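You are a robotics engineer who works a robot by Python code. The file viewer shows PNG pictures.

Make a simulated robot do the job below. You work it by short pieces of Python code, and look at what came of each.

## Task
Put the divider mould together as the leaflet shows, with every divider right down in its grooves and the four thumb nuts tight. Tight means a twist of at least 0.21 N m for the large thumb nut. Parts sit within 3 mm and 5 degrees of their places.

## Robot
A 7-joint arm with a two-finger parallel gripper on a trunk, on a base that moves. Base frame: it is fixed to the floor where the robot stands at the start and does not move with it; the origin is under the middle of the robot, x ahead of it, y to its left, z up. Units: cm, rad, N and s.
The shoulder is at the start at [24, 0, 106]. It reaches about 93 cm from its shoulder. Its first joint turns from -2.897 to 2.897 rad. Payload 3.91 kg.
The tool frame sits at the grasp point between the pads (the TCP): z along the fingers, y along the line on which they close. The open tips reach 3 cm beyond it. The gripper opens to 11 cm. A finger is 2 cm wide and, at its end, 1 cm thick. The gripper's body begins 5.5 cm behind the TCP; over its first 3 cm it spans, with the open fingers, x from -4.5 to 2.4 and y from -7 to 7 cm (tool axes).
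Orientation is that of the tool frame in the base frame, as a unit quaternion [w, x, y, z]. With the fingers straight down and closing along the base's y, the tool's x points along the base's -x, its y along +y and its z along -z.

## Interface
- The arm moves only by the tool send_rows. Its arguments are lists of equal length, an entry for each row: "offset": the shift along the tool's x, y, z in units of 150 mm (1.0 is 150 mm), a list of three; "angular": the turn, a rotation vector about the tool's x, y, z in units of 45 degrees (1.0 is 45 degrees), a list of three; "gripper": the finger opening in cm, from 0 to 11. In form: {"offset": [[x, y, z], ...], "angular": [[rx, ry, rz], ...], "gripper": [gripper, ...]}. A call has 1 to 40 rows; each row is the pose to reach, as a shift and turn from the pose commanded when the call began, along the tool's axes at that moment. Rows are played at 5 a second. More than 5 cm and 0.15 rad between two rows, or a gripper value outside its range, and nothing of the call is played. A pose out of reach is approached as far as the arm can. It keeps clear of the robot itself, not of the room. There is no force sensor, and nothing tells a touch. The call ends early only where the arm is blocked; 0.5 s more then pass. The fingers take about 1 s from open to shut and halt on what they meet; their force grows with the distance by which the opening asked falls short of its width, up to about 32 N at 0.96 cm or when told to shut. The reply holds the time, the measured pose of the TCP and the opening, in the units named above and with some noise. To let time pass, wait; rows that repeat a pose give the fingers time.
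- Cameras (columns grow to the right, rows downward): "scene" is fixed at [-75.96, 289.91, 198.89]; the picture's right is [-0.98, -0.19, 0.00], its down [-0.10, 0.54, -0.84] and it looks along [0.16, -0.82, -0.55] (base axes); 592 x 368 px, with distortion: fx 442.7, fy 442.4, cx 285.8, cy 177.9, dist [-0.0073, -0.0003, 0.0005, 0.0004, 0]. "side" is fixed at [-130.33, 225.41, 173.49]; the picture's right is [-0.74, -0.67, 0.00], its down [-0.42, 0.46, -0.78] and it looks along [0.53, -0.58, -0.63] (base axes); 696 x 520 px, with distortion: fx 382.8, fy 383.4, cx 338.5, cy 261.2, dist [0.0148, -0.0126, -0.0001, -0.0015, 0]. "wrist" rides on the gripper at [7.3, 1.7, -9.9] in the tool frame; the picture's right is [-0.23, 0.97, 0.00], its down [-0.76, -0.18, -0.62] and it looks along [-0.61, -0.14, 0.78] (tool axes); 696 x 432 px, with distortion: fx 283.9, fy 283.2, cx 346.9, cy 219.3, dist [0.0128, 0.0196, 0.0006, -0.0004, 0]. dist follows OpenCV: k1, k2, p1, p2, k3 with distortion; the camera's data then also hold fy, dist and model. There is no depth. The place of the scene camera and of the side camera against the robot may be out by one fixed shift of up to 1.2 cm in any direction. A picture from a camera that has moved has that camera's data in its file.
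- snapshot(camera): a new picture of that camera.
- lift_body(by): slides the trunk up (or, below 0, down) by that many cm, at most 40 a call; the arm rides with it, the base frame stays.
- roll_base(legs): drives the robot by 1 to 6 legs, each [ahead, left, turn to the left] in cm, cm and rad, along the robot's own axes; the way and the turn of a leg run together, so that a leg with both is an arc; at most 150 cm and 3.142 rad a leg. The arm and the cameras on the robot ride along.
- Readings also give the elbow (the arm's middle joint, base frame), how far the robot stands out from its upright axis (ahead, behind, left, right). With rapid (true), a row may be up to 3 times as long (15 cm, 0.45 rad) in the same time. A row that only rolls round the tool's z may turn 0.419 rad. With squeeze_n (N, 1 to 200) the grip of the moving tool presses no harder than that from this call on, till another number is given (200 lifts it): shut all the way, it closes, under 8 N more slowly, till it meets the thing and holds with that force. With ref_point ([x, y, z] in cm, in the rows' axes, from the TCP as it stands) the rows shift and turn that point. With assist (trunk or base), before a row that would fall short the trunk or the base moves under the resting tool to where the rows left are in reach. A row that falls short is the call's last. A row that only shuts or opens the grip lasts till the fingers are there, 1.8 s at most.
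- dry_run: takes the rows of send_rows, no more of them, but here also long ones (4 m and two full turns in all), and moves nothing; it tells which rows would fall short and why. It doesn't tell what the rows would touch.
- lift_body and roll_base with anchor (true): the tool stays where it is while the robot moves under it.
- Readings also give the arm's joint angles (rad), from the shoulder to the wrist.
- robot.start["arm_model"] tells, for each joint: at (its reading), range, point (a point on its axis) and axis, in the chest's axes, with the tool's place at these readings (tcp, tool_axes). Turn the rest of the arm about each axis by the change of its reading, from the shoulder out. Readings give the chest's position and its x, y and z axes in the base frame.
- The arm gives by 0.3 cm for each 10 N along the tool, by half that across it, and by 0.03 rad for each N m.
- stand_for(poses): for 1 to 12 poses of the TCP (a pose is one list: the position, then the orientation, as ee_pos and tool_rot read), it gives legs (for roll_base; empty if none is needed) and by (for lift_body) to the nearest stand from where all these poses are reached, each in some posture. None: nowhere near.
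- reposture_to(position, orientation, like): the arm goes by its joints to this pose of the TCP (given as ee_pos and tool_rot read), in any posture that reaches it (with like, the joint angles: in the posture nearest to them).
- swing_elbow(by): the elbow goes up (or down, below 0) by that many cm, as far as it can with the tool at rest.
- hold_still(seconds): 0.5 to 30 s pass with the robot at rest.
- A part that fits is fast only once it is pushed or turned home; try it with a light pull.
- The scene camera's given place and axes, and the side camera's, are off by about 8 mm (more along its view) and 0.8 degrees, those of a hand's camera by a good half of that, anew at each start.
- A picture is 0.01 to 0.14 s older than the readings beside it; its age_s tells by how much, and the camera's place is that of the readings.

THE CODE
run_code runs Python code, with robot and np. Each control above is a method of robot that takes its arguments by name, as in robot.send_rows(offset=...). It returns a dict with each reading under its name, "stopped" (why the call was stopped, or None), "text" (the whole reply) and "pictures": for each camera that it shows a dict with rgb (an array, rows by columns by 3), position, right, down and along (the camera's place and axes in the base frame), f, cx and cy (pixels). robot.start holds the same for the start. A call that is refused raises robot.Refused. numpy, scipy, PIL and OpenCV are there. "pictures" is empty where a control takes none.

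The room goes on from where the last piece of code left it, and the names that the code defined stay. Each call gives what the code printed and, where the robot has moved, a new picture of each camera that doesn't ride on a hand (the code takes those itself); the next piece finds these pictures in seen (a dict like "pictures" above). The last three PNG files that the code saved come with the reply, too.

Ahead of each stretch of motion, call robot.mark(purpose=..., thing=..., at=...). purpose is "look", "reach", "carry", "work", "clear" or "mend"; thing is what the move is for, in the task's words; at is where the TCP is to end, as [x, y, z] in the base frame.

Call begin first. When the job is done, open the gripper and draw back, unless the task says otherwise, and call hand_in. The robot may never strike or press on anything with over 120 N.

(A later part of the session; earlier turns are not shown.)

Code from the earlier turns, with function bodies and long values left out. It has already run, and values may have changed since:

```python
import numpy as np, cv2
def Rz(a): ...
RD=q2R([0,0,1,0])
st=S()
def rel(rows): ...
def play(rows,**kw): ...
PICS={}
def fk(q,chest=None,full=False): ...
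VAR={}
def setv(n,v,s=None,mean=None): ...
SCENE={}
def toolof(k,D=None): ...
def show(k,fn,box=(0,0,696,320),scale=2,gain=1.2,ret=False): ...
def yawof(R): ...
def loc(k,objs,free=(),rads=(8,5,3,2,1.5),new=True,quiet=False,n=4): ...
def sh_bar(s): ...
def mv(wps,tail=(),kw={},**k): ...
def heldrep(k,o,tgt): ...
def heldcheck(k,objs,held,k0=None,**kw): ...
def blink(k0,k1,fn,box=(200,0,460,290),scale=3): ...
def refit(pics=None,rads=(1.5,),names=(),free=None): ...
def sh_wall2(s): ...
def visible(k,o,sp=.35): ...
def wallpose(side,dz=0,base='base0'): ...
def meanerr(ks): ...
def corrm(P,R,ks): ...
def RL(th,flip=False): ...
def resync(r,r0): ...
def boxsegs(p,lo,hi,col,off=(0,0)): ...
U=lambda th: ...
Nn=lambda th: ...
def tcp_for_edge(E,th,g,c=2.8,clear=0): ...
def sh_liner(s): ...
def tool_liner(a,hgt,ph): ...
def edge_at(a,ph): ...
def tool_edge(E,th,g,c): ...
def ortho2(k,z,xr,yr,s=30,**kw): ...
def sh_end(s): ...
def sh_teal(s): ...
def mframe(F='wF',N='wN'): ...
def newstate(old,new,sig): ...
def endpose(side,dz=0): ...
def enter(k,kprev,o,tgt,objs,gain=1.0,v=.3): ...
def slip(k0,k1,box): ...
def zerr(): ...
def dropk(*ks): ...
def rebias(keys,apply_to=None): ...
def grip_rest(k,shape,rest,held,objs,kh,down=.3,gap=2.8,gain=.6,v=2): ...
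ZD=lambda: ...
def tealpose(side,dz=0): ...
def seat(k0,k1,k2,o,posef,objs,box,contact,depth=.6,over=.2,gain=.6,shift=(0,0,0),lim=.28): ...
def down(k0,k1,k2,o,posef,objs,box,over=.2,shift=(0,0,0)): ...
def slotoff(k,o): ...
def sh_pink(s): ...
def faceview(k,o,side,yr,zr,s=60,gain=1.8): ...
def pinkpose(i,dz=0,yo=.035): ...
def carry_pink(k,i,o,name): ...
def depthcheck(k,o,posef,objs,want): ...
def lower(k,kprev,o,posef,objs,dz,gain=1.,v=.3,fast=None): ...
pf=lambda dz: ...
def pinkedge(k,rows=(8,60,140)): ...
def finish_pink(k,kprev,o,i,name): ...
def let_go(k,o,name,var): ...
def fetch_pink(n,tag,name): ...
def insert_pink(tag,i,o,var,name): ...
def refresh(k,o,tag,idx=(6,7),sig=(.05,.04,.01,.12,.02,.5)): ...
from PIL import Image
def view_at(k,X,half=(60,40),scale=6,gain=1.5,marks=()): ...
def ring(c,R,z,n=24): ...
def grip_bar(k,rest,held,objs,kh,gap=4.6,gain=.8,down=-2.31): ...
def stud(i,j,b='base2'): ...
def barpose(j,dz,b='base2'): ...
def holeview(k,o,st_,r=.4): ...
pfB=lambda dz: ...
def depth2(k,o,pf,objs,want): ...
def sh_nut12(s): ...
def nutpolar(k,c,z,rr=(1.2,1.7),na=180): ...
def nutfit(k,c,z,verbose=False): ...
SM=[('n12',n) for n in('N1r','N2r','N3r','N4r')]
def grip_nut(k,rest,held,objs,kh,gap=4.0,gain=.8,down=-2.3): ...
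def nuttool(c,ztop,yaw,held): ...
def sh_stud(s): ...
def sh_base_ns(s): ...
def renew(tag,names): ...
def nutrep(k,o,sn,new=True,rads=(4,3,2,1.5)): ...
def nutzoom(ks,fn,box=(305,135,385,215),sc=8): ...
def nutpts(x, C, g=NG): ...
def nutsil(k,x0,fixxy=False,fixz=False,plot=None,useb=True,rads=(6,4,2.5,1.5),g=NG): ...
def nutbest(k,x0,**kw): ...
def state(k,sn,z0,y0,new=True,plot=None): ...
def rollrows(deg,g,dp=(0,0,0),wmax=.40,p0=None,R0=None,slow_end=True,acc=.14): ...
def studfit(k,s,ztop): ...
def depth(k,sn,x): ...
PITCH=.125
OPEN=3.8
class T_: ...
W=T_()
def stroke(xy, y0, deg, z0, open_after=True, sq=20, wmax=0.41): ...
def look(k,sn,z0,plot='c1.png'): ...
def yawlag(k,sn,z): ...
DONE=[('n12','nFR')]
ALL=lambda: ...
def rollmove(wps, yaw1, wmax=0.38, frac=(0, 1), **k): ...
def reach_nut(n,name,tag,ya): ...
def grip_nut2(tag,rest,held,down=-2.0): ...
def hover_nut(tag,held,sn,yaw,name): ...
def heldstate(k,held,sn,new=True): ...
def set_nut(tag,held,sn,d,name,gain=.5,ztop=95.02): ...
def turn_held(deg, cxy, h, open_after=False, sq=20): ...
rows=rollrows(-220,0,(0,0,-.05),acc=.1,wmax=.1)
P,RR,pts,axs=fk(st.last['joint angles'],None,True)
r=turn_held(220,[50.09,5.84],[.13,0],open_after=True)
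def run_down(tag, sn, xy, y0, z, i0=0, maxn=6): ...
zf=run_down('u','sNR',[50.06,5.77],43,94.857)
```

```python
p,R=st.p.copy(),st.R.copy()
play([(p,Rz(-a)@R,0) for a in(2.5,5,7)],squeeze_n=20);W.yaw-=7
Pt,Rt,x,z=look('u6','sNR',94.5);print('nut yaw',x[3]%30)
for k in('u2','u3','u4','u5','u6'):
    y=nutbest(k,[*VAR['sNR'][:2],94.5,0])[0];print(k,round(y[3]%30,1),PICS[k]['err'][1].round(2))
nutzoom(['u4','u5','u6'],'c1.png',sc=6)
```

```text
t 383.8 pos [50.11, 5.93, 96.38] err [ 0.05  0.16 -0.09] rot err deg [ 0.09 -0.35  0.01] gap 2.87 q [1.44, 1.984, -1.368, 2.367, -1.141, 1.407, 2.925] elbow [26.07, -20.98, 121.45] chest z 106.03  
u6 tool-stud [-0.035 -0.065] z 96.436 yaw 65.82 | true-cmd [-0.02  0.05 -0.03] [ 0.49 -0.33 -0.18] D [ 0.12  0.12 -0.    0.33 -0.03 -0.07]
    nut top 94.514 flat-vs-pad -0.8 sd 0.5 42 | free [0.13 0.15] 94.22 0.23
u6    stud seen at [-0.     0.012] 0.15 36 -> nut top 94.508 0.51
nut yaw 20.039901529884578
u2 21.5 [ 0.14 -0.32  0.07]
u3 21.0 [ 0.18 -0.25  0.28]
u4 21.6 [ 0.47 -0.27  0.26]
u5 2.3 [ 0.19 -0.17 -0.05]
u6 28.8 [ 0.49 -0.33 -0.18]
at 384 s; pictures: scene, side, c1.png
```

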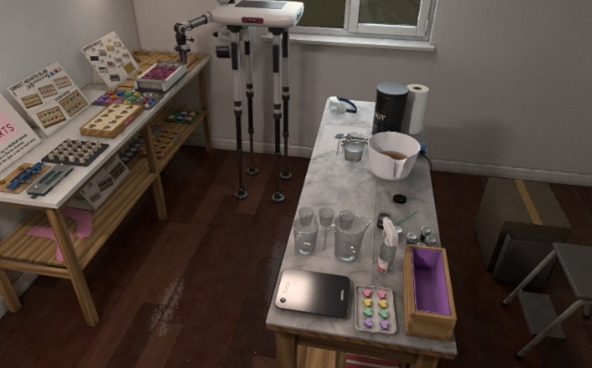

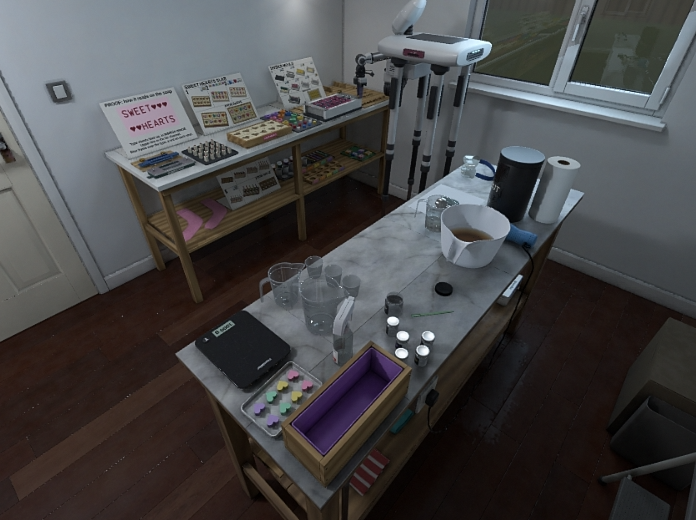

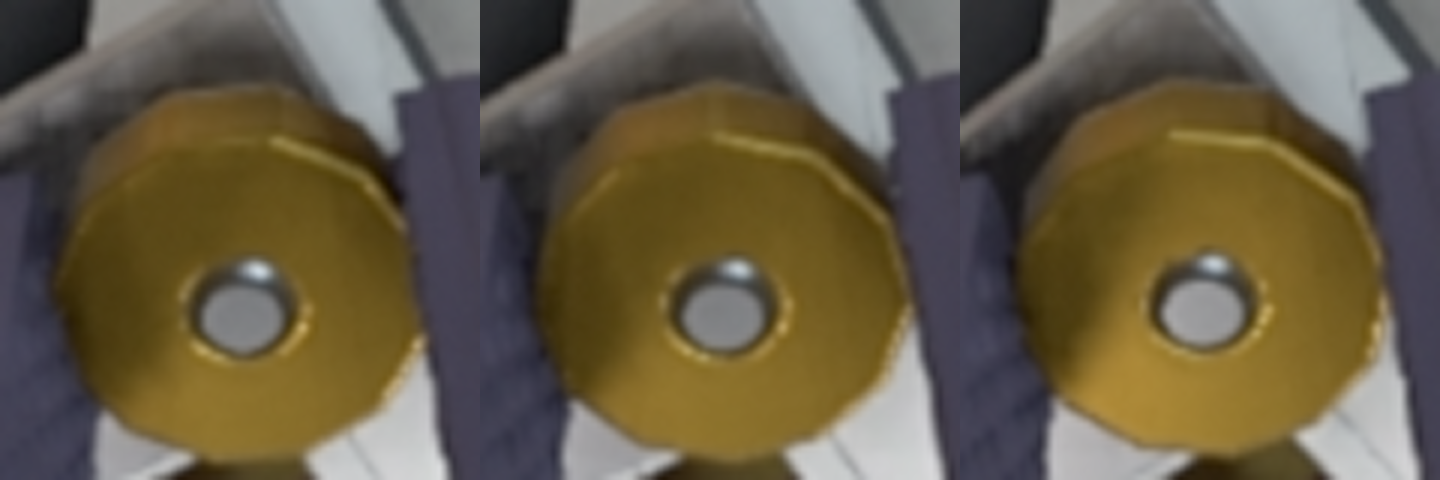

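```python
def snug(tag,sn,back,turn=10,sq=26):
    rows=[] if st.g>0 else [(st.p,st.R,OPEN)]
    rows+=rollrows(back,OPEN,(0,0,0),acc=.2);p,R=rows[-1][:2]
    rows+=[(p,R,0)]+[(p,Rz(-a)@R,0) for a in np.linspace(0,turn,5)[1:]]
    play(rows,squeeze_n=sq);W.yaw+=back-turn
    return release_measure(tag,sn)
def release_measure(tag,sn):
    Pt,Rt,x,z=look(tag,sn,94.52);lag=PICS[tag]['err'][1][2];q7=st.last['joint angles'][6];g=st.last['finger_gap']
    play([(st.p,st.R,OPEN)]);k=tag+'r';Pt,Rt,x2,z3=look(k,sn,94.52);back=lag-PICS[k]['err'][1][2];dq=np.degrees(st.last['joint angles'][6]-q7)
    print('gap',g,'spring-back',round(back,2),'deg, of it in the joint',round(dq,2),'-> twist',round(np.radians(back)/.03,2),'(at least',round(np.radians(back-dq)/.03,2),') nut yaw',round(x[3]%30,1),round(x2[3]%30,1))
    return back
snug('u7','sNR',36,9)
nutzoom(['u6','u7','u7r'],'c1.png',sc=6)
Image.fromarray(view_at('u7r',[69.05,5.97,93.8],(50,36),10,1.4,marks=ring([69.05,5.97],.8,93.0,24))).save('c2.png')
```

```text
t 387.4 pos [49.98, 5.93, 96.49] err [-0.08  0.16  0.02] rot err deg [ 0.25 -0.07  1.13] gap 2.74 q [1.419, 1.888, -1.339, 2.363, -1.183, 1.494, 2.468] elbow [27.09, -21.84, 118.2] chest z 106.31  
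u7 tool-stud [-0.018 -0.085] z 96.622 yaw 94.66 | true-cmd [-0.    0.03  0.15] [ 0.56 -0.03  1.66] D [ 0.08 -0.08  0.01  0.12  0.12  0.74]
    nut top 94.502 flat-vs-pad 5.1 sd 0.28 39 | free [0.02 0.14] 94.27 0.27
u7    stud seen at [-0.015  0.009] 0.11 36 -> nut top 94.487 0.32
t 388.1 pos [50.05, 5.78, 96.28] err [-0.01  0.01 -0.19] rot err deg [ 0.16  0.   -0.08] gap 3.82 q [1.419, 1.892, -1.342, 2.365, -1.187, 1.492, 2.489] elbow [26.68, -21.89, 118.05] chest z 106.3  
u7r tool-stud [-0.002 -0.235] z 96.515 yaw 92.94 | true-cmd [ 0.01 -0.12  0.05] [ 0.31  0.09 -0.06] D [ 0.18 -0.02 -0.01  0.14  0.2   0.14]
    nut top 94.489 flat-vs-pad 12.6 sd 0.28 59 | free [0.03 0.13] 94.28 0.31
u7r    stud seen at [-0.007  0.005] 0.12 36 -> nut top 94.483 0.32
gap 2.74 spring-back 1.71 deg, of it in the joint 1.2 -> twist 1.0 (at least 0.3 ) nut yaw 24.7 0.5
at 388 s; pictures: scene, side, c1.png, c2.png
```

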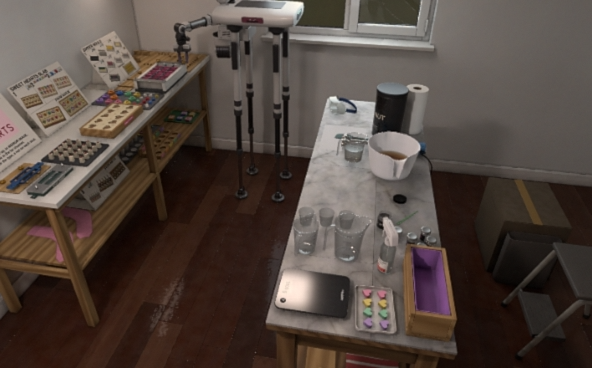

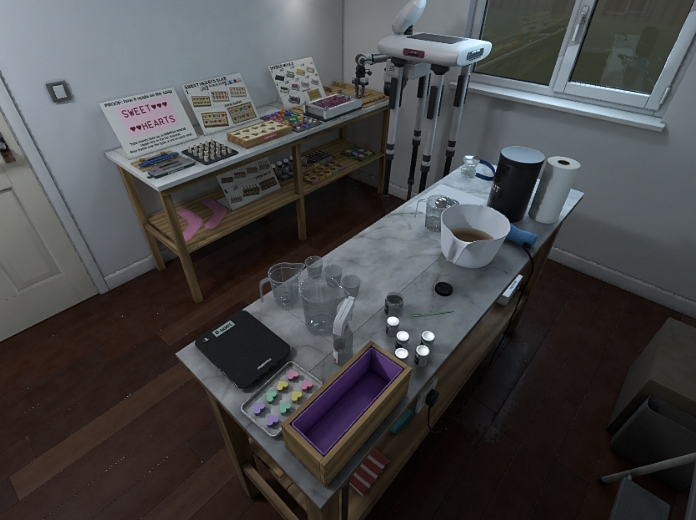

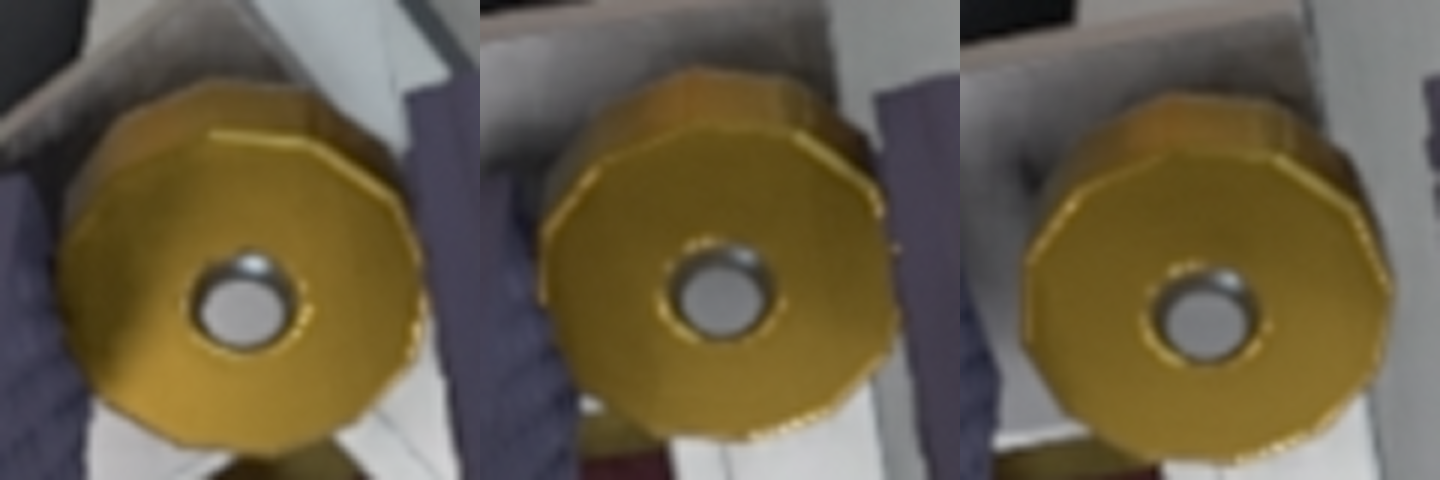

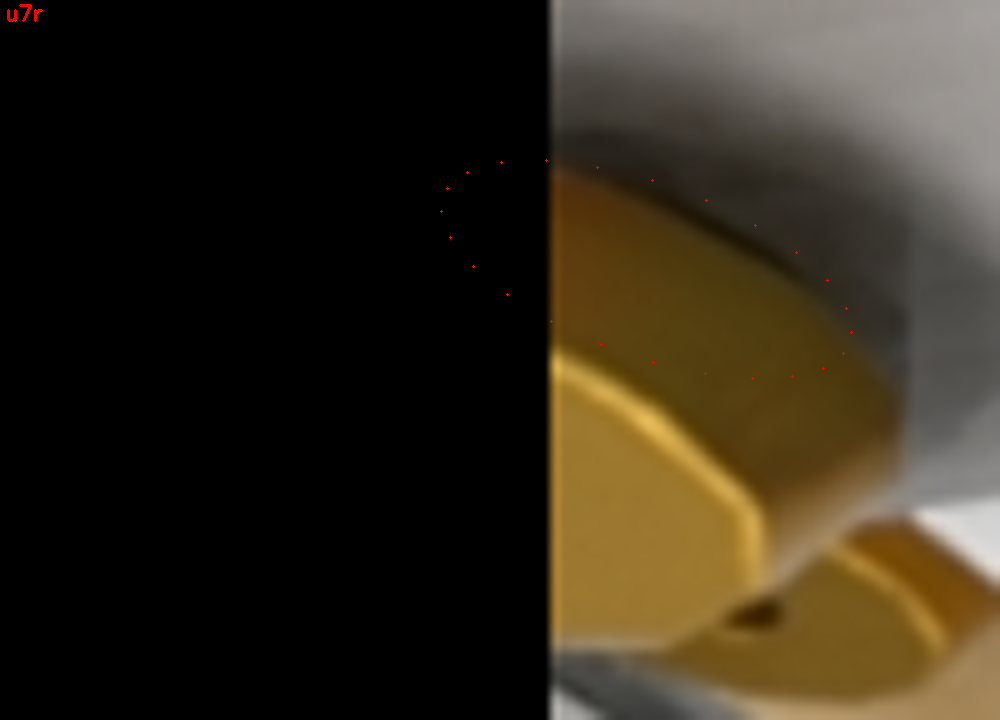

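```python
setv('nNR',[50.07,5.885,94.47,0,0,0],[.03,.03,.03,2,.01,.01]);DONE.append(('n12','nNR'))
def reach_nut(n,name,tag,ya):
    w=VAR[n];robot.mark(purpose='reach',thing=name,at=[round(w[0],1),round(w[1],1),89.0])
    wps=[([st.p[0],st.p[1],99.8],4.0,2.5),([w[0],w[1],99.2],4.2,3.8),([w[0],w[1],91.8],4.2,2.5)]
    rows=rollmove(wps,ya,wmax=.145,frac=(0,.97),blend=1.6,start=.6);print(len(rows),'rows');play(rows)
    W.yaw=ya;loc(tag+'1',ALL(),rads=(5,3,2,1.5));show(tag+'1','c1.png')
print(W.yaw,yawof(st.R))
reach_nut('N1r','thumb nut 3','v',11.2-150)
print(nutbest('v1',[*VAR['N1r'][:2],87.0,-4],fixz=True,plot='c2.png'))
```

```text
-267 92.99999999999993
21 rows
t 392.7 pos [76.48, 16.87, 91.75] err [ 0.07  0.15 -0.05] rot err deg [ 0.15 -0.07  0.02] gap 4.16 q [0.625, 1.669, -1.52, 1.44, -1.48, 1.632, 0.105] elbow [49.56, -6.96, 109.63] chest z 105.84  
v1 true-cmd [ 0.092  0.079 -0.012] [ 0.26  0.08 -0.01] | D [-0.03  0.01  0.04  0.16  0.07  0.11] sd [0.   0.01 0.01 0.06 0.04 0.03]
(array([76.38251528, 16.71761074, 87.        , -6.48525023]), np.float64(0.5145927489338068), np.int64(55))
at 393 s; pictures: scene, side, c1.png, c2.png
```

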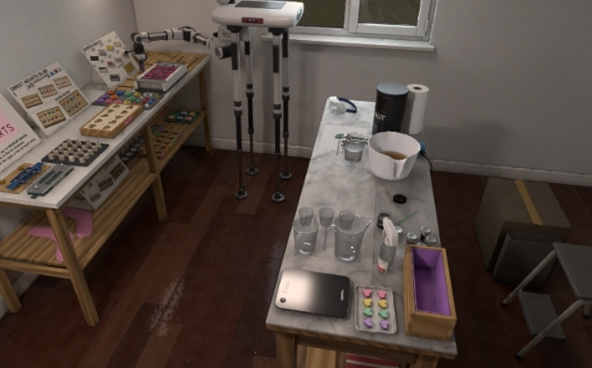

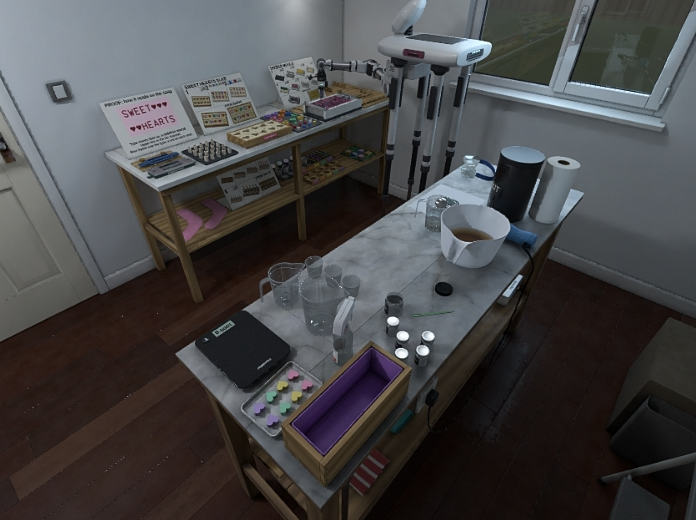

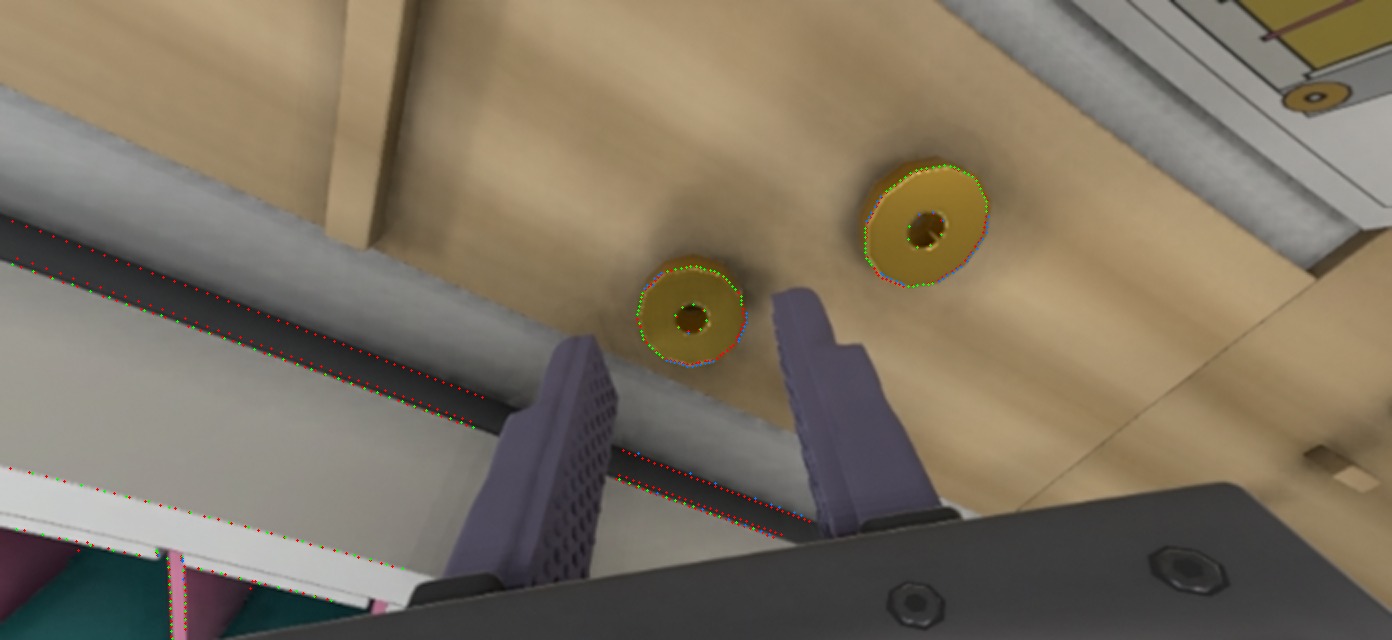

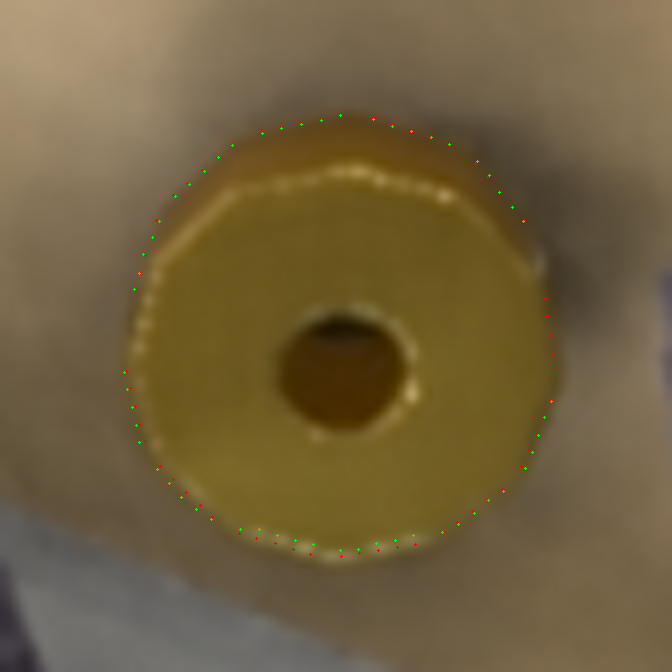

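```python
def grip_nut2(tag,rest,held,down=-2.0):
    w=VAR[rest];x,sd,n=nutbest(tag+'1',[w[0],w[1],87.0,w[3]],fixz=True);x[:2]=(x[:2]+w[:2])/2;x[3]=w[3];ty=W.yaw;ya=ty+(x[3]+15-ty+15)%30-15
    dp,de=PICS[tag+'1']['err'];P=np.array([x[0],x[1],87.0-down])-.6*dp
    mv([(P,Rz(ya)@RD,4.0)],v=1.5,tail=[0],kw=dict(squeeze_n=20));W.yaw=ya
    SM.remove(('n12',rest));k=tag+'2';loc(k,ALL(),rads=(4,3,2,1.5))
    y,sd,n=nutbest(k,x,fixz=True,plot='c3.png');Pt,Rt=toolof(k);Ru=Rt@RD.T;h=Ru.T@(y[:3]-Pt)
    setv(held,[*h,(y[3]-yawof(Rt))%30,0,0],[.03,.02,.05,1,.3,.3]);print('held',VAR[held].round(3),round(sd,2),n,'gap',st.last['finger_gap'])
def hover_nut(tag,held,sn,yaw,name):
    s=VAR[sn][:3];P,R=nuttool(s,96.6,yaw,held);P=P-[0,.08,0]
    robot.mark(purpose='carry',thing=name,at=[round(P[0],1),round(P[1],1),97.0])
    wps=[([st.p[0],st.p[1],99.8],0,3.0),([P[0],P[1],99.8],0,3.8),(P,0,.8)]
    rows=rollmove(wps,yaw,wmax=.145,frac=(.02,.95),blend=1.3,start=.5);print(len(rows),'rows');play(rows);W.yaw=yaw
    return heldstate(tag+'3',held,sn)
# the base has turned by about 0.15 degrees since its studs were measured: carry that over to the left studs
print(VAR['sFR'][:2],VAR['sNR'][:2],VAR['sFL'][:2],VAR['sNL'][:2])
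grip_nut2('v','N1r','n3_h')
if 2.65<st.last['finger_gap']<3.0 and np.abs(VAR['n3_h'][:2]).max()<.3:
    hover_nut('v','n3_h','sFL',12,'thumb nut 3');show('v3','c1.png');print(st.last['text'].split('\n')[6])
    s=VAR['sFL'][:3];Image.fromarray(view_at('v3',s-[0,0,.5],(44,44),9,1.3,marks=ring(s,.39,93.0,24))).save('c2.png')
```

```text
[69.05   5.965] [50.075  5.88 ] [68.83479996 40.8131431 ] [49.79769982 40.6956845 ]
t 394.4 pos [76.35, 16.81, 88.98] err [ 0.01  0.14 -0.03] rot err deg [ 0.11  0.04 -0.02] gap 2.92 q [0.63, 1.635, -1.552, 1.456, -1.508, 1.597, 0.11] elbow [49.6, -7.29, 108.32] chest z 105.84  
v2 true-cmd [ 0.073  0.057 -0.027] [ 0.42  0.24 -0.08] | D [ 0.1  -0.02 -0.06  0.31  0.22 -0.01] sd [0.   0.01 0.01 0.08 0.06 0.04]
held [ 0.041 -0.017 -1.98   9.371  0.     0.   ] 0.67 46 gap 2.92
26 rows
t 400.0 pos [68.82, 40.87, 98.5] err [ 0.03  0.13 -0.08] rot err deg [ 0.13 -0.1  -0.07] gap 2.91 q [0.166, 1.735, -1.424, 1.375, -1.436, 1.744, -2.115] elbow [53.56, 8.66, 112.12] chest z 106.0  
v3 nut-stud [-0.02  -0.032] nut top z 96.728 | true-cmd [-0.013  0.044  0.128] [0.09 0.22 0.03] D [0.05 0.04 0.04 0.   0.24 0.28]
joints allow a turn about the tool's z of: [5.236, -0.873]
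at 400 s; pictures: scene, side, c3.png, c1.png, c2.png
```

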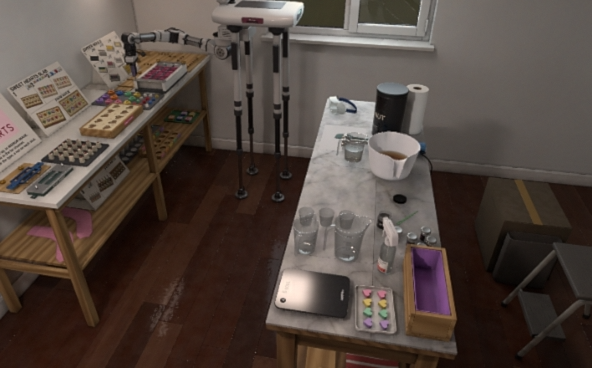

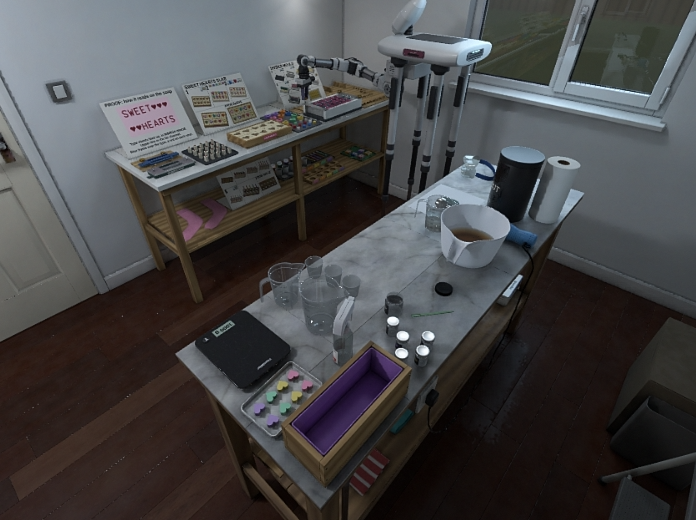

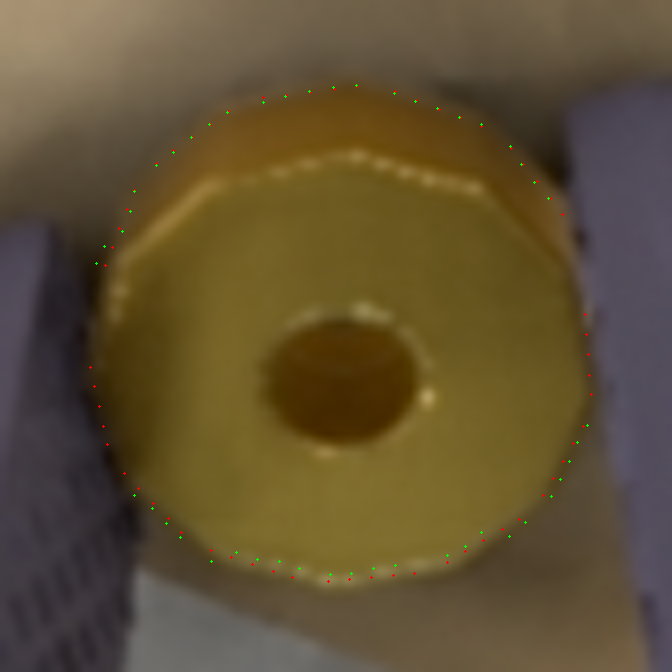

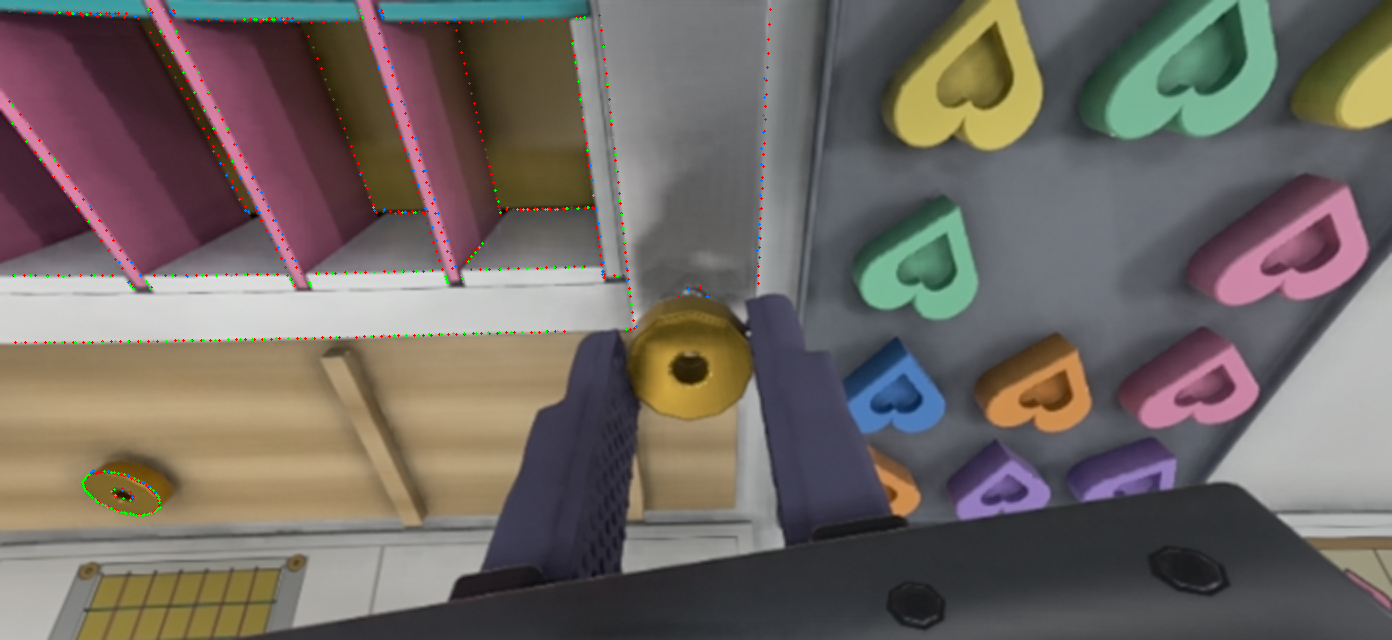

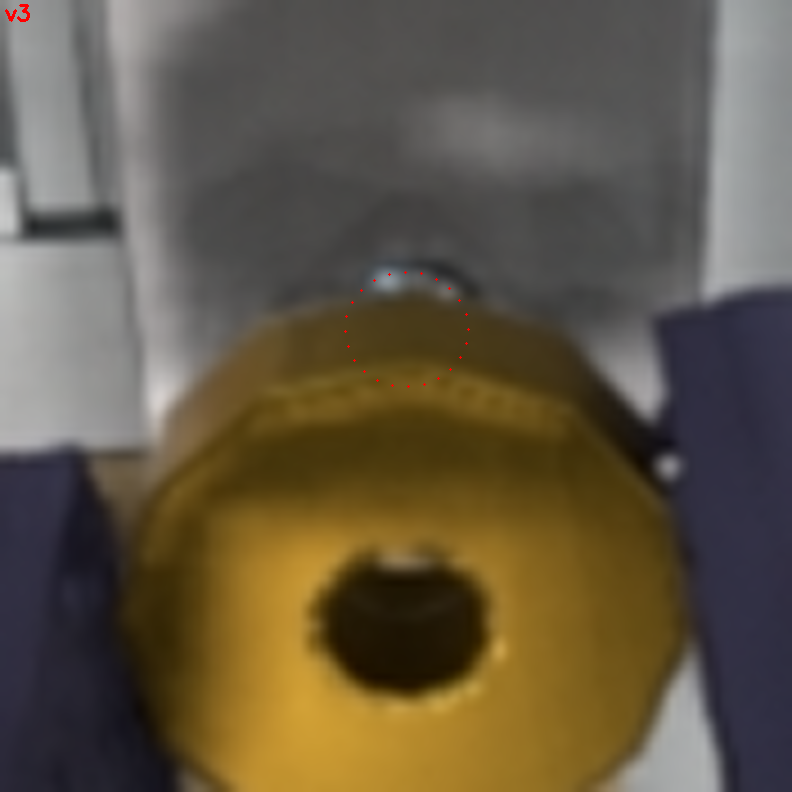

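```python
d=heldstate('v3','n3_h','sFL',new=False)
d=set_nut('v','n3_h','sFL',d,'thumb nut 3',ztop=95.0)
SCENE['v4']=ALL();x,sd,n=nutbest('v4',[*VAR['sFL'][:2],95.05,12+15],fixxy=True,plot='c2.png');print(x,sd,n);depth('v4','sFL',x);print(toolof('v4')[0],st.p)
```

```text
v3 nut-stud [-0.021 -0.032] nut top z 96.728 | true-cmd [-0.013  0.044  0.128] [0.09 0.22 0.03] D [0.05 0.04 0.04 0.   0.24 0.28]
t 401.6 pos [68.88, 40.85, 96.95] err [0.09 0.11 0.1 ] rot err deg [ 0.13 -0.1  -0.07] gap 2.91 q [0.171, 1.712, -1.442, 1.389, -1.452, 1.721, -2.112] elbow [54.08, 8.35, 111.55] chest z 106.01  
v4 nut-stud [ 0.    -0.006] nut top z 95.038 | true-cmd [0.01  0.069 0.166] [ 0.14  0.27 -0.01] D [-0.17  0.08  0.25 -0.02  0.35  0.2 ]
[68.83479996 40.8131431  95.02007836 26.08437891] 0.2977261231953138 47
v4    stud seen at [-0.005 -0.005] 0.07 19 -> nut top 95.027 0.3
[68.8011584  40.8103382  97.01871003] [68.79158915 40.74133478 96.85258704]
at 402 s; pictures: scene, side, c1.png, c2.png
```

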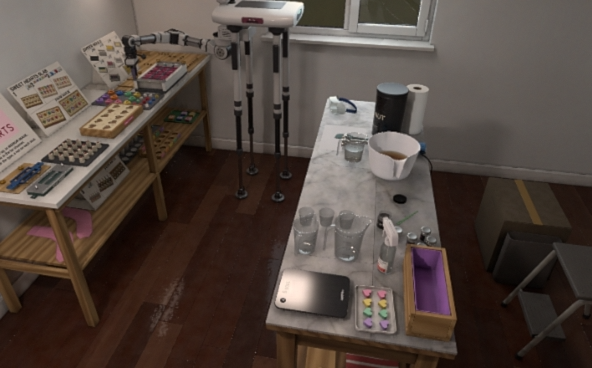

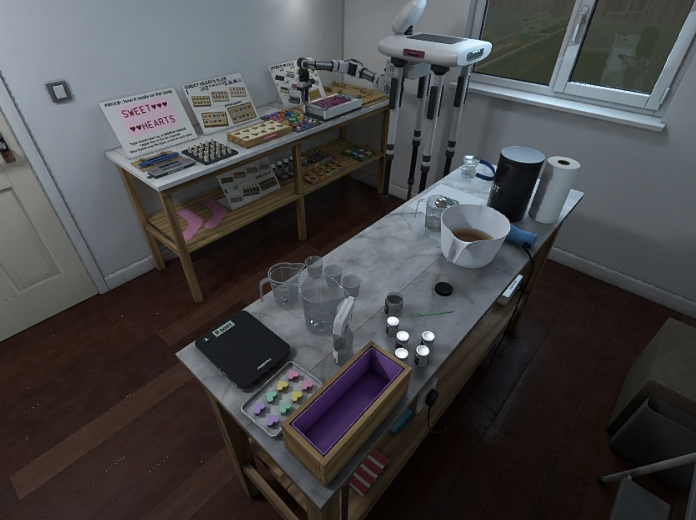

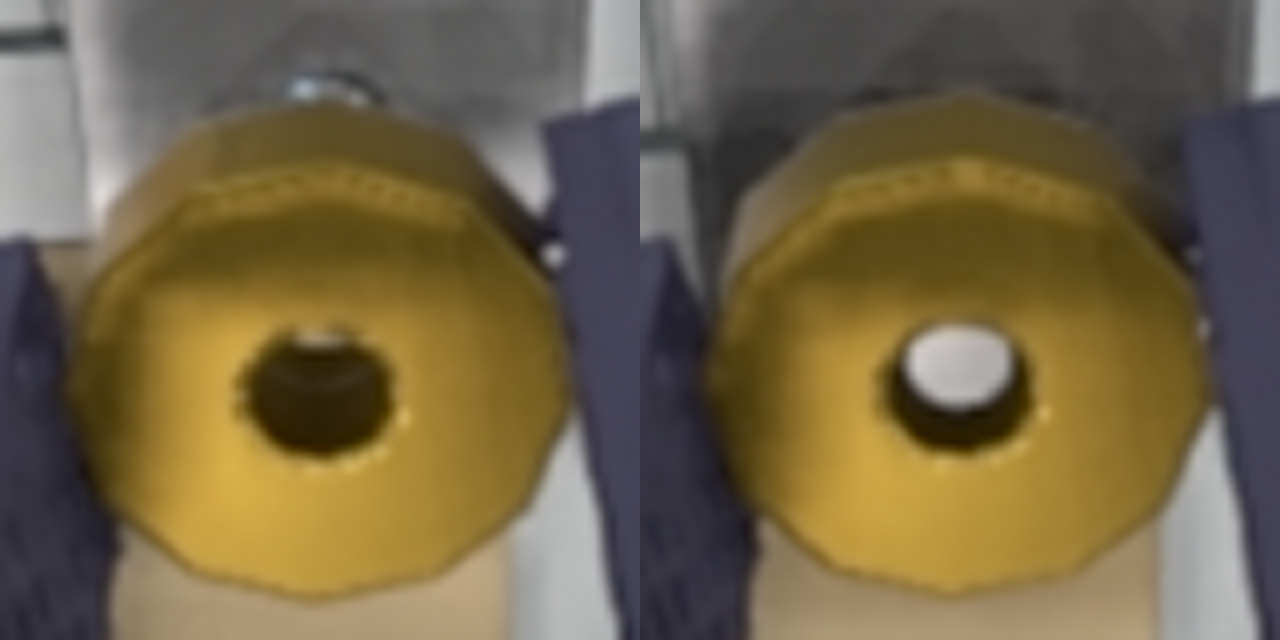

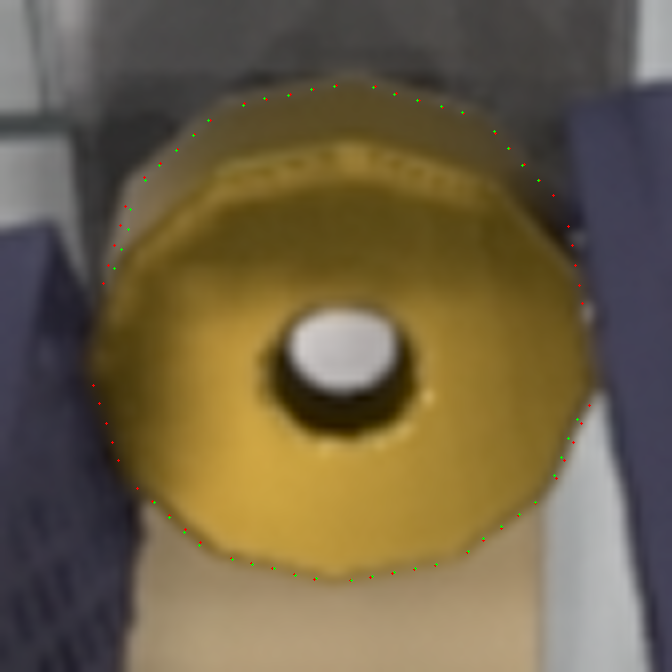

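```python
VAR['sFL'][:2]=[68.80,40.80];W.turn=0
robot.mark(purpose='work',thing='thumb nut 3',at=[68.8,40.8,96.5])
def first_stroke(deg,dp):
    rows=rollrows(-deg,0,np.array(dp)+[0,0,-PITCH*deg/360],wmax=.41,acc=.2);rows.append((rows[-1][0],rows[-1][1],OPEN))
    r=play(rows,squeeze_n=20);W.yaw-=deg;W.turn+=deg;return r
def middle(tag,sn,xy,y0,z,n):
    for i in range(n):
        r=stroke(xy,y0,330,min(max(z+1.92,96.5),st.p[2]+.08))
        if r['stopped']:return None
        Pt,Rt,x,z2=look(f'{tag}{i}',sn,z-.11);print('== turned',W.turn,'top',round(z2,3))
        if np.linalg.norm((Pt-VAR[sn][:3])[:2])>.33 or z-z2<.04:print('check');return z2
        z=z2
    return z
r=first_stroke(285,[0,0,-.05]);Pt,Rt,x,z=look('v5','sFL',94.92);print(r['text'].split('\n')[6],z)
if not r['stopped'] and z<94.97:
    z=middle('vs','sFL',[68.80,40.74],56,z,3)
show(list(PICS)[-1],'c2.png')
```

```text
t 405.4 pos [68.75, 40.85, 96.63] err [-0.04  0.11 -0.07] rot err deg [ 0.08 -0.08 -0.24] gap 3.82 q [0.166, 1.934, -1.717, 1.391, -1.187, 1.499, 2.813] elbow [52.23, 8.83, 118.51] chest z 106.11  
v5 tool-stud [-0.05   0.102] z 96.828 yaw 86.74 | true-cmd [-0.04  0.16  0.12] [ 0.17 -0.13 -0.26] D [-0.05  0.03 -0.02  0.19 -0.04  0.04]
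    nut top 94.993 flat-vs-pad 2.1 sd 0.52 55 | free [-0.02  0.06] 94.91 0.42
v5    stud seen at [0.002 0.042] 0.06 19 -> nut top 94.926 0.49
joints allow a turn about the tool's z of: [0.175, -5.76] 94.92592309634962
t 413.7 pos [68.84, 40.79, 96.83] err [0.04 0.05 0.16] rot err deg [ 0.32 -0.17 -0.13] gap 3.83 q [0.173, 1.937, -1.714, 1.398, -1.185, 1.496, 2.831] elbow [52.09, 8.44, 118.57] chest z 105.86  
vs0 tool-stud [-0.037 -0.083] z 96.834 yaw 85.65 | true-cmd [-0.04 -0.02  0.17] [ 0.47 -0.29 -0.35] D [ 0.07 -0.02 -0.02  0.19 -0.11  0.05]
    nut top 94.866 flat-vs-pad 3.5 sd 0.5 55 | free [0.04 0.13] 94.63 0.35
vs0    stud seen at [0.001 0.046] 0.09 23 -> nut top 94.801 0.48
== turned 615 top 94.801
t 422.2 pos [68.62, 40.85, 96.63] err [-0.18  0.11  0.02] rot err deg [-0.09 -0.24 -0.13] gap 3.82 q [0.171, 1.936, -1.714, 1.401, -1.19, 1.499, 2.834] elbow [52.31, 8.63, 118.49] chest z 105.88  
vs1 tool-stud [-0.142 -0.06 ] z 96.746 yaw 85.76 | true-cmd [-0.14 -0.    0.14] [ 0.14 -0.28 -0.24] D [-0.05 -0.02  0.01  0.17 -0.02 -0.04]
    nut top 94.744 flat-vs-pad 5.4 sd 0.48 55 | free [0.04 0.1 ] 94.54 0.35
vs1    stud seen at [-0.001  0.027] 0.05 36 -> nut top 94.705 0.45
== turned 945 top 94.705
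t 430.5 pos [68.76, 40.79, 96.62] err [-0.04  0.05  0.11] rot err deg [ 0.07 -0.25 -0.3 ] gap 3.83 q [0.171, 1.932, -1.705, 1.395, -1.196, 1.506, 2.833] elbow [52.46, 8.5, 117.87] chest z 105.69  
vs2 tool-stud [-0.019 -0.022] z 96.756 yaw 85.74 | true-cmd [-0.02  0.04  0.25] [ 0.21 -0.31 -0.26] D [-0.07  0.02  0.07  0.2  -0.04  0.17]
    nut top 94.675 flat-vs-pad -5.8 sd 0.48 60 | free [-0.02  0.04] 94.62 0.41
vs2    stud seen at [-0.     0.026] 0.11 36 -> nut top 94.629 0.47
== turned 1275 top 94.629
at 431 s; pictures: scene, side, c1.png, c2.png
```

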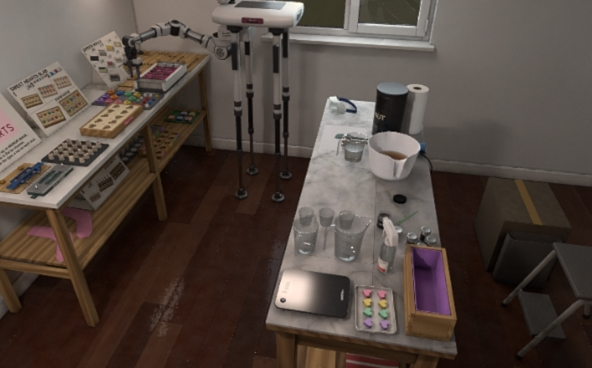

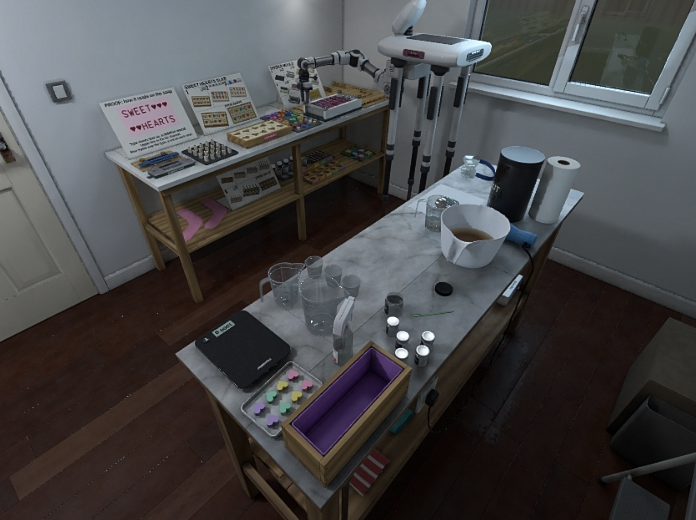

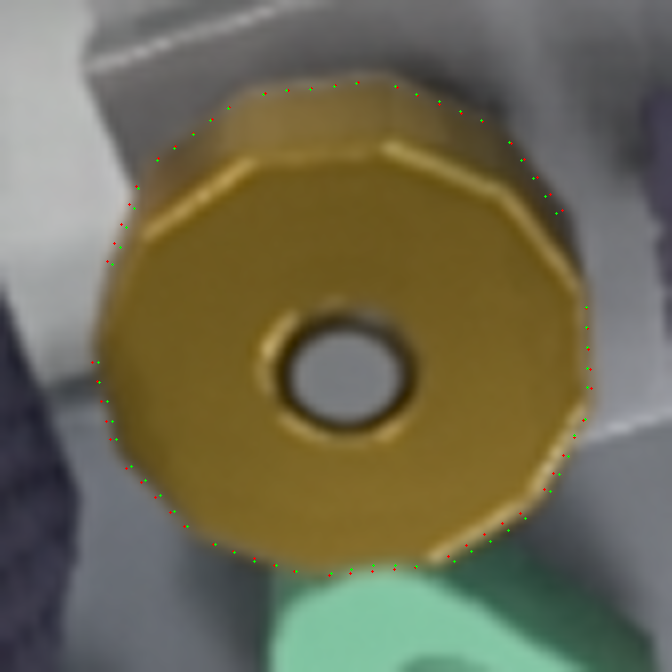

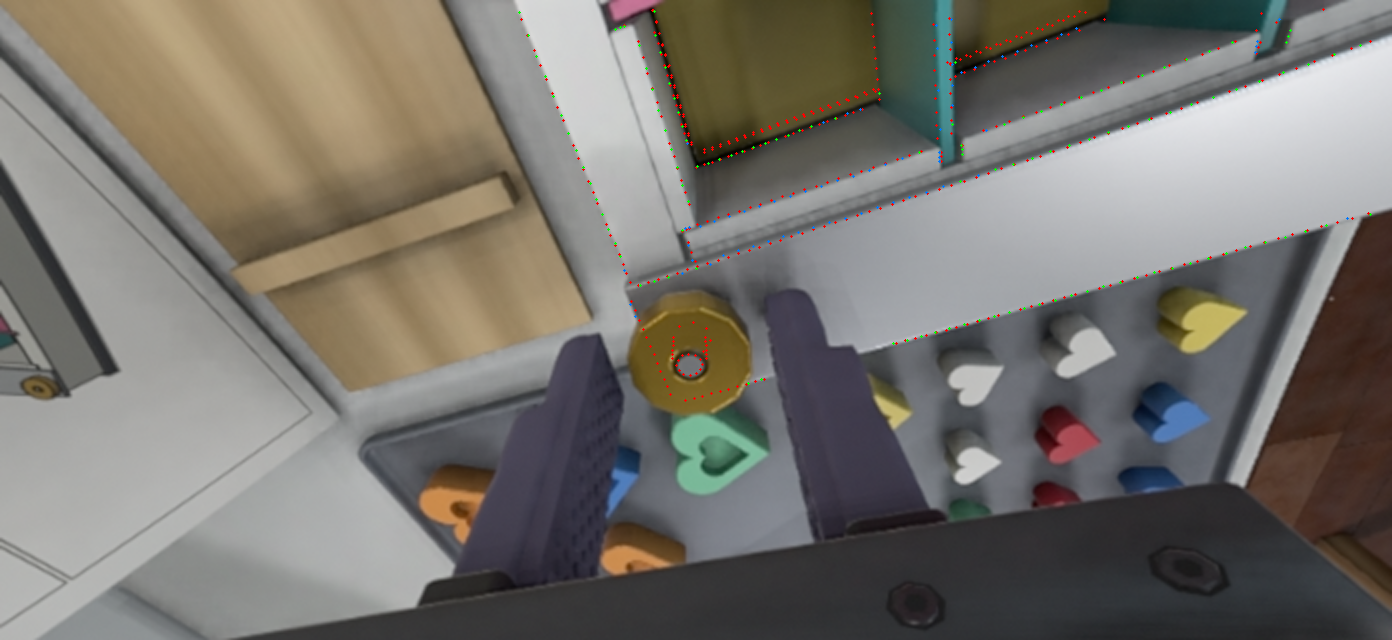

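```python
def final_stroke(k,sn,xy,y0,deg,z0=96.5):
    r=stroke(xy,y0,deg,z0,open_after=False,sq=26)
    Pt,Rt,x,z=look(k,sn,94.52);lag=PICS[k]['err'][1][2];print('== turned',W.turn,'top',round(z,3),'lag',round(lag,2),'gap',r['finger_gap']);return lag,z
lag,z=final_stroke('v6','sFL',[68.83,40.76],58,325)
if lag>.6:release_measure('v7','sFL')
```

```text
t 438.6 pos [68.78, 40.84, 96.41] err [-0.05  0.08  0.02] rot err deg [-0.08 -0.08 -0.25] gap 2.71 q [0.171, 1.904, -1.682, 1.393, -1.225, 1.527, 2.721] elbow [52.65, 8.62, 117.51] chest z 105.98  
v6 tool-stud [-0.012  0.002] z 96.517 yaw 92.58 | true-cmd [-0.04  0.04  0.13] [ 0.21 -0.14 -0.42] D [-0.09  0.05 -0.05  0.32 -0.03 -0.01]
    nut top 94.585 flat-vs-pad 7.3 sd 0.31 38 | free [-0.03 -0.04] 94.67 0.26
v6    stud seen at [0.005 0.004] 0.11 36 -> nut top 94.575 0.34
== turned 1600 top 94.575 lag -0.42 gap 2.71
at 439 s; pictures: scene, side, c1.png
```

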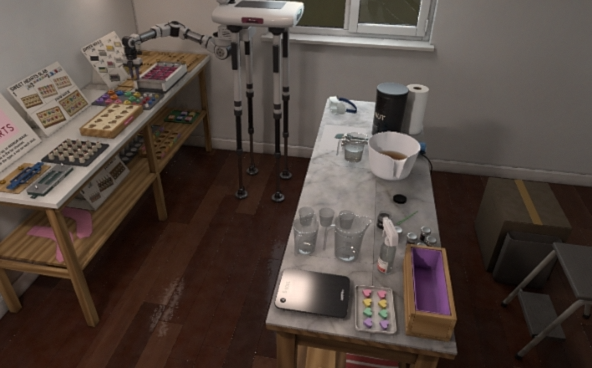

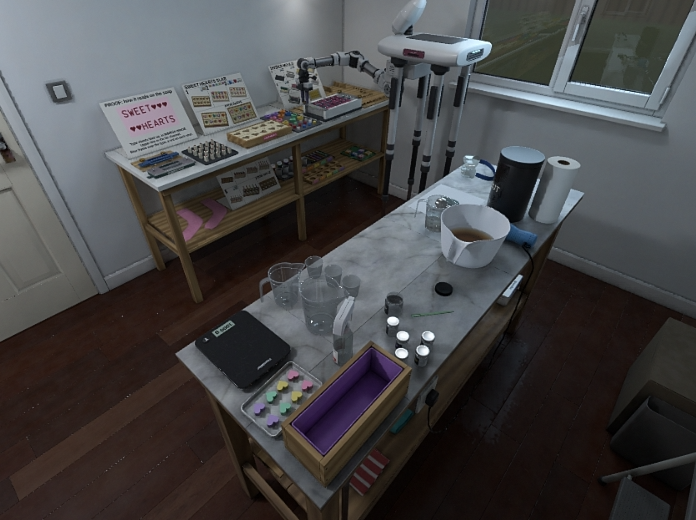

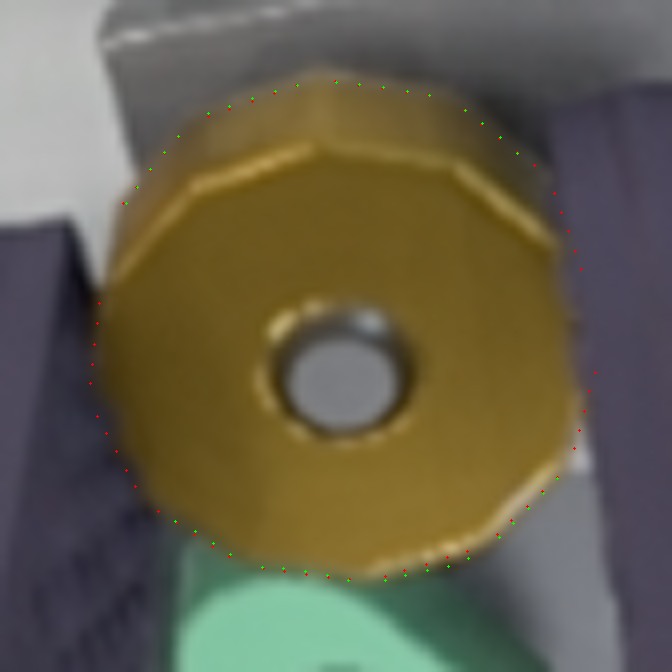

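```python
def feel(k,sn,deg):
    p,R=st.p.copy(),st.R.copy();n=max(3,int(deg/5))
    r=play([(p,Rz(-a)@R,0) for a in np.linspace(0,deg,n+1)[1:]],squeeze_n=26);W.yaw-=deg;W.turn+=deg
    Pt,Rt,x,z=look(k,sn,94.52);lag=PICS[k]['err'][1][2];print('== turned',W.turn,'top',round(z,3),'lag',round(lag,2),'gap',r['finger_gap']);return lag,z
lag,z=feel('v7','sFL',11)
if lag>.6:release_measure('v8','sFL')
nutzoom(['u5','v6','v7'],'c2.png',sc=6)
```

```text
t 439.6 pos [68.77, 40.81, 96.4] err [-0.06  0.05  0.01] rot err deg [ 0.3  -0.35  0.62] gap 2.81 q [0.175, 1.916, -1.696, 1.401, -1.211, 1.506, 2.896] elbow [52.61, 8.64, 117.83] chest z 105.97  
v7 tool-stud [-0.021 -0.044] z 96.529 yaw 83.2 | true-cmd [-0.05 -0.    0.14] [ 0.43 -0.34  1.2 ] D [-0.02 -0.05  0.05  0.15 -0.08  0.67]
    nut top 94.561 flat-vs-pad 8.7 sd 0.42 41 | free [-0.05 -0.03] 94.66 0.32
v7    stud seen at [0.003 0.007] 0.13 36 -> nut top 94.556 0.48
== turned 1611 top 94.556 lag 1.2 gap 2.81
v8 tool-stud [-0.021 -0.044] z 96.527 yaw 83.2 | true-cmd [-0.05 -0.    0.14] [ 0.45 -0.34  1.2 ] D [-0.02 -0.05  0.05  0.17 -0.08  0.67]
    nut top 94.555 flat-vs-pad 7.2 sd 0.41 40 | free [-0.05 -0.03] 94.66 0.31
v8    stud seen at [0.003 0.007] 0.13 36 -> nut top 94.554 0.48
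t 440.5 pos [68.7, 40.83, 96.4] err [-0.13  0.07  0.01] rot err deg [ 0.23 -0.26 -0.03] gap 3.8 q [0.176, 1.918, -1.696, 1.405, -1.21, 1.504, 2.908] elbow [52.37, 8.33, 117.84] chest z 105.98  
v8r tool-stud [-0.143 -0.031] z 96.523 yaw 82.02 | true-cmd [-0.17  0.01  0.14] [ 0.54 -0.28  0.02] D [ 0.03  0.02 -0.01  0.22  0.01  0.03]
    nut top 94.569 flat-vs-pad 11.9 sd 0.48 60 | free [-0.    0.06] 94.49 0.44
v8r    stud seen at [-0.     0.013] 0.15 36 -> nut top 94.56 0.49
gap 2.81 spring-back 1.18 deg, of it in the joint 0.69 -> twist 0.68 (at least 0.28 ) nut yaw 15.4 18.9
at 441 s; pictures: scene, side, c1.png, c2.png
```

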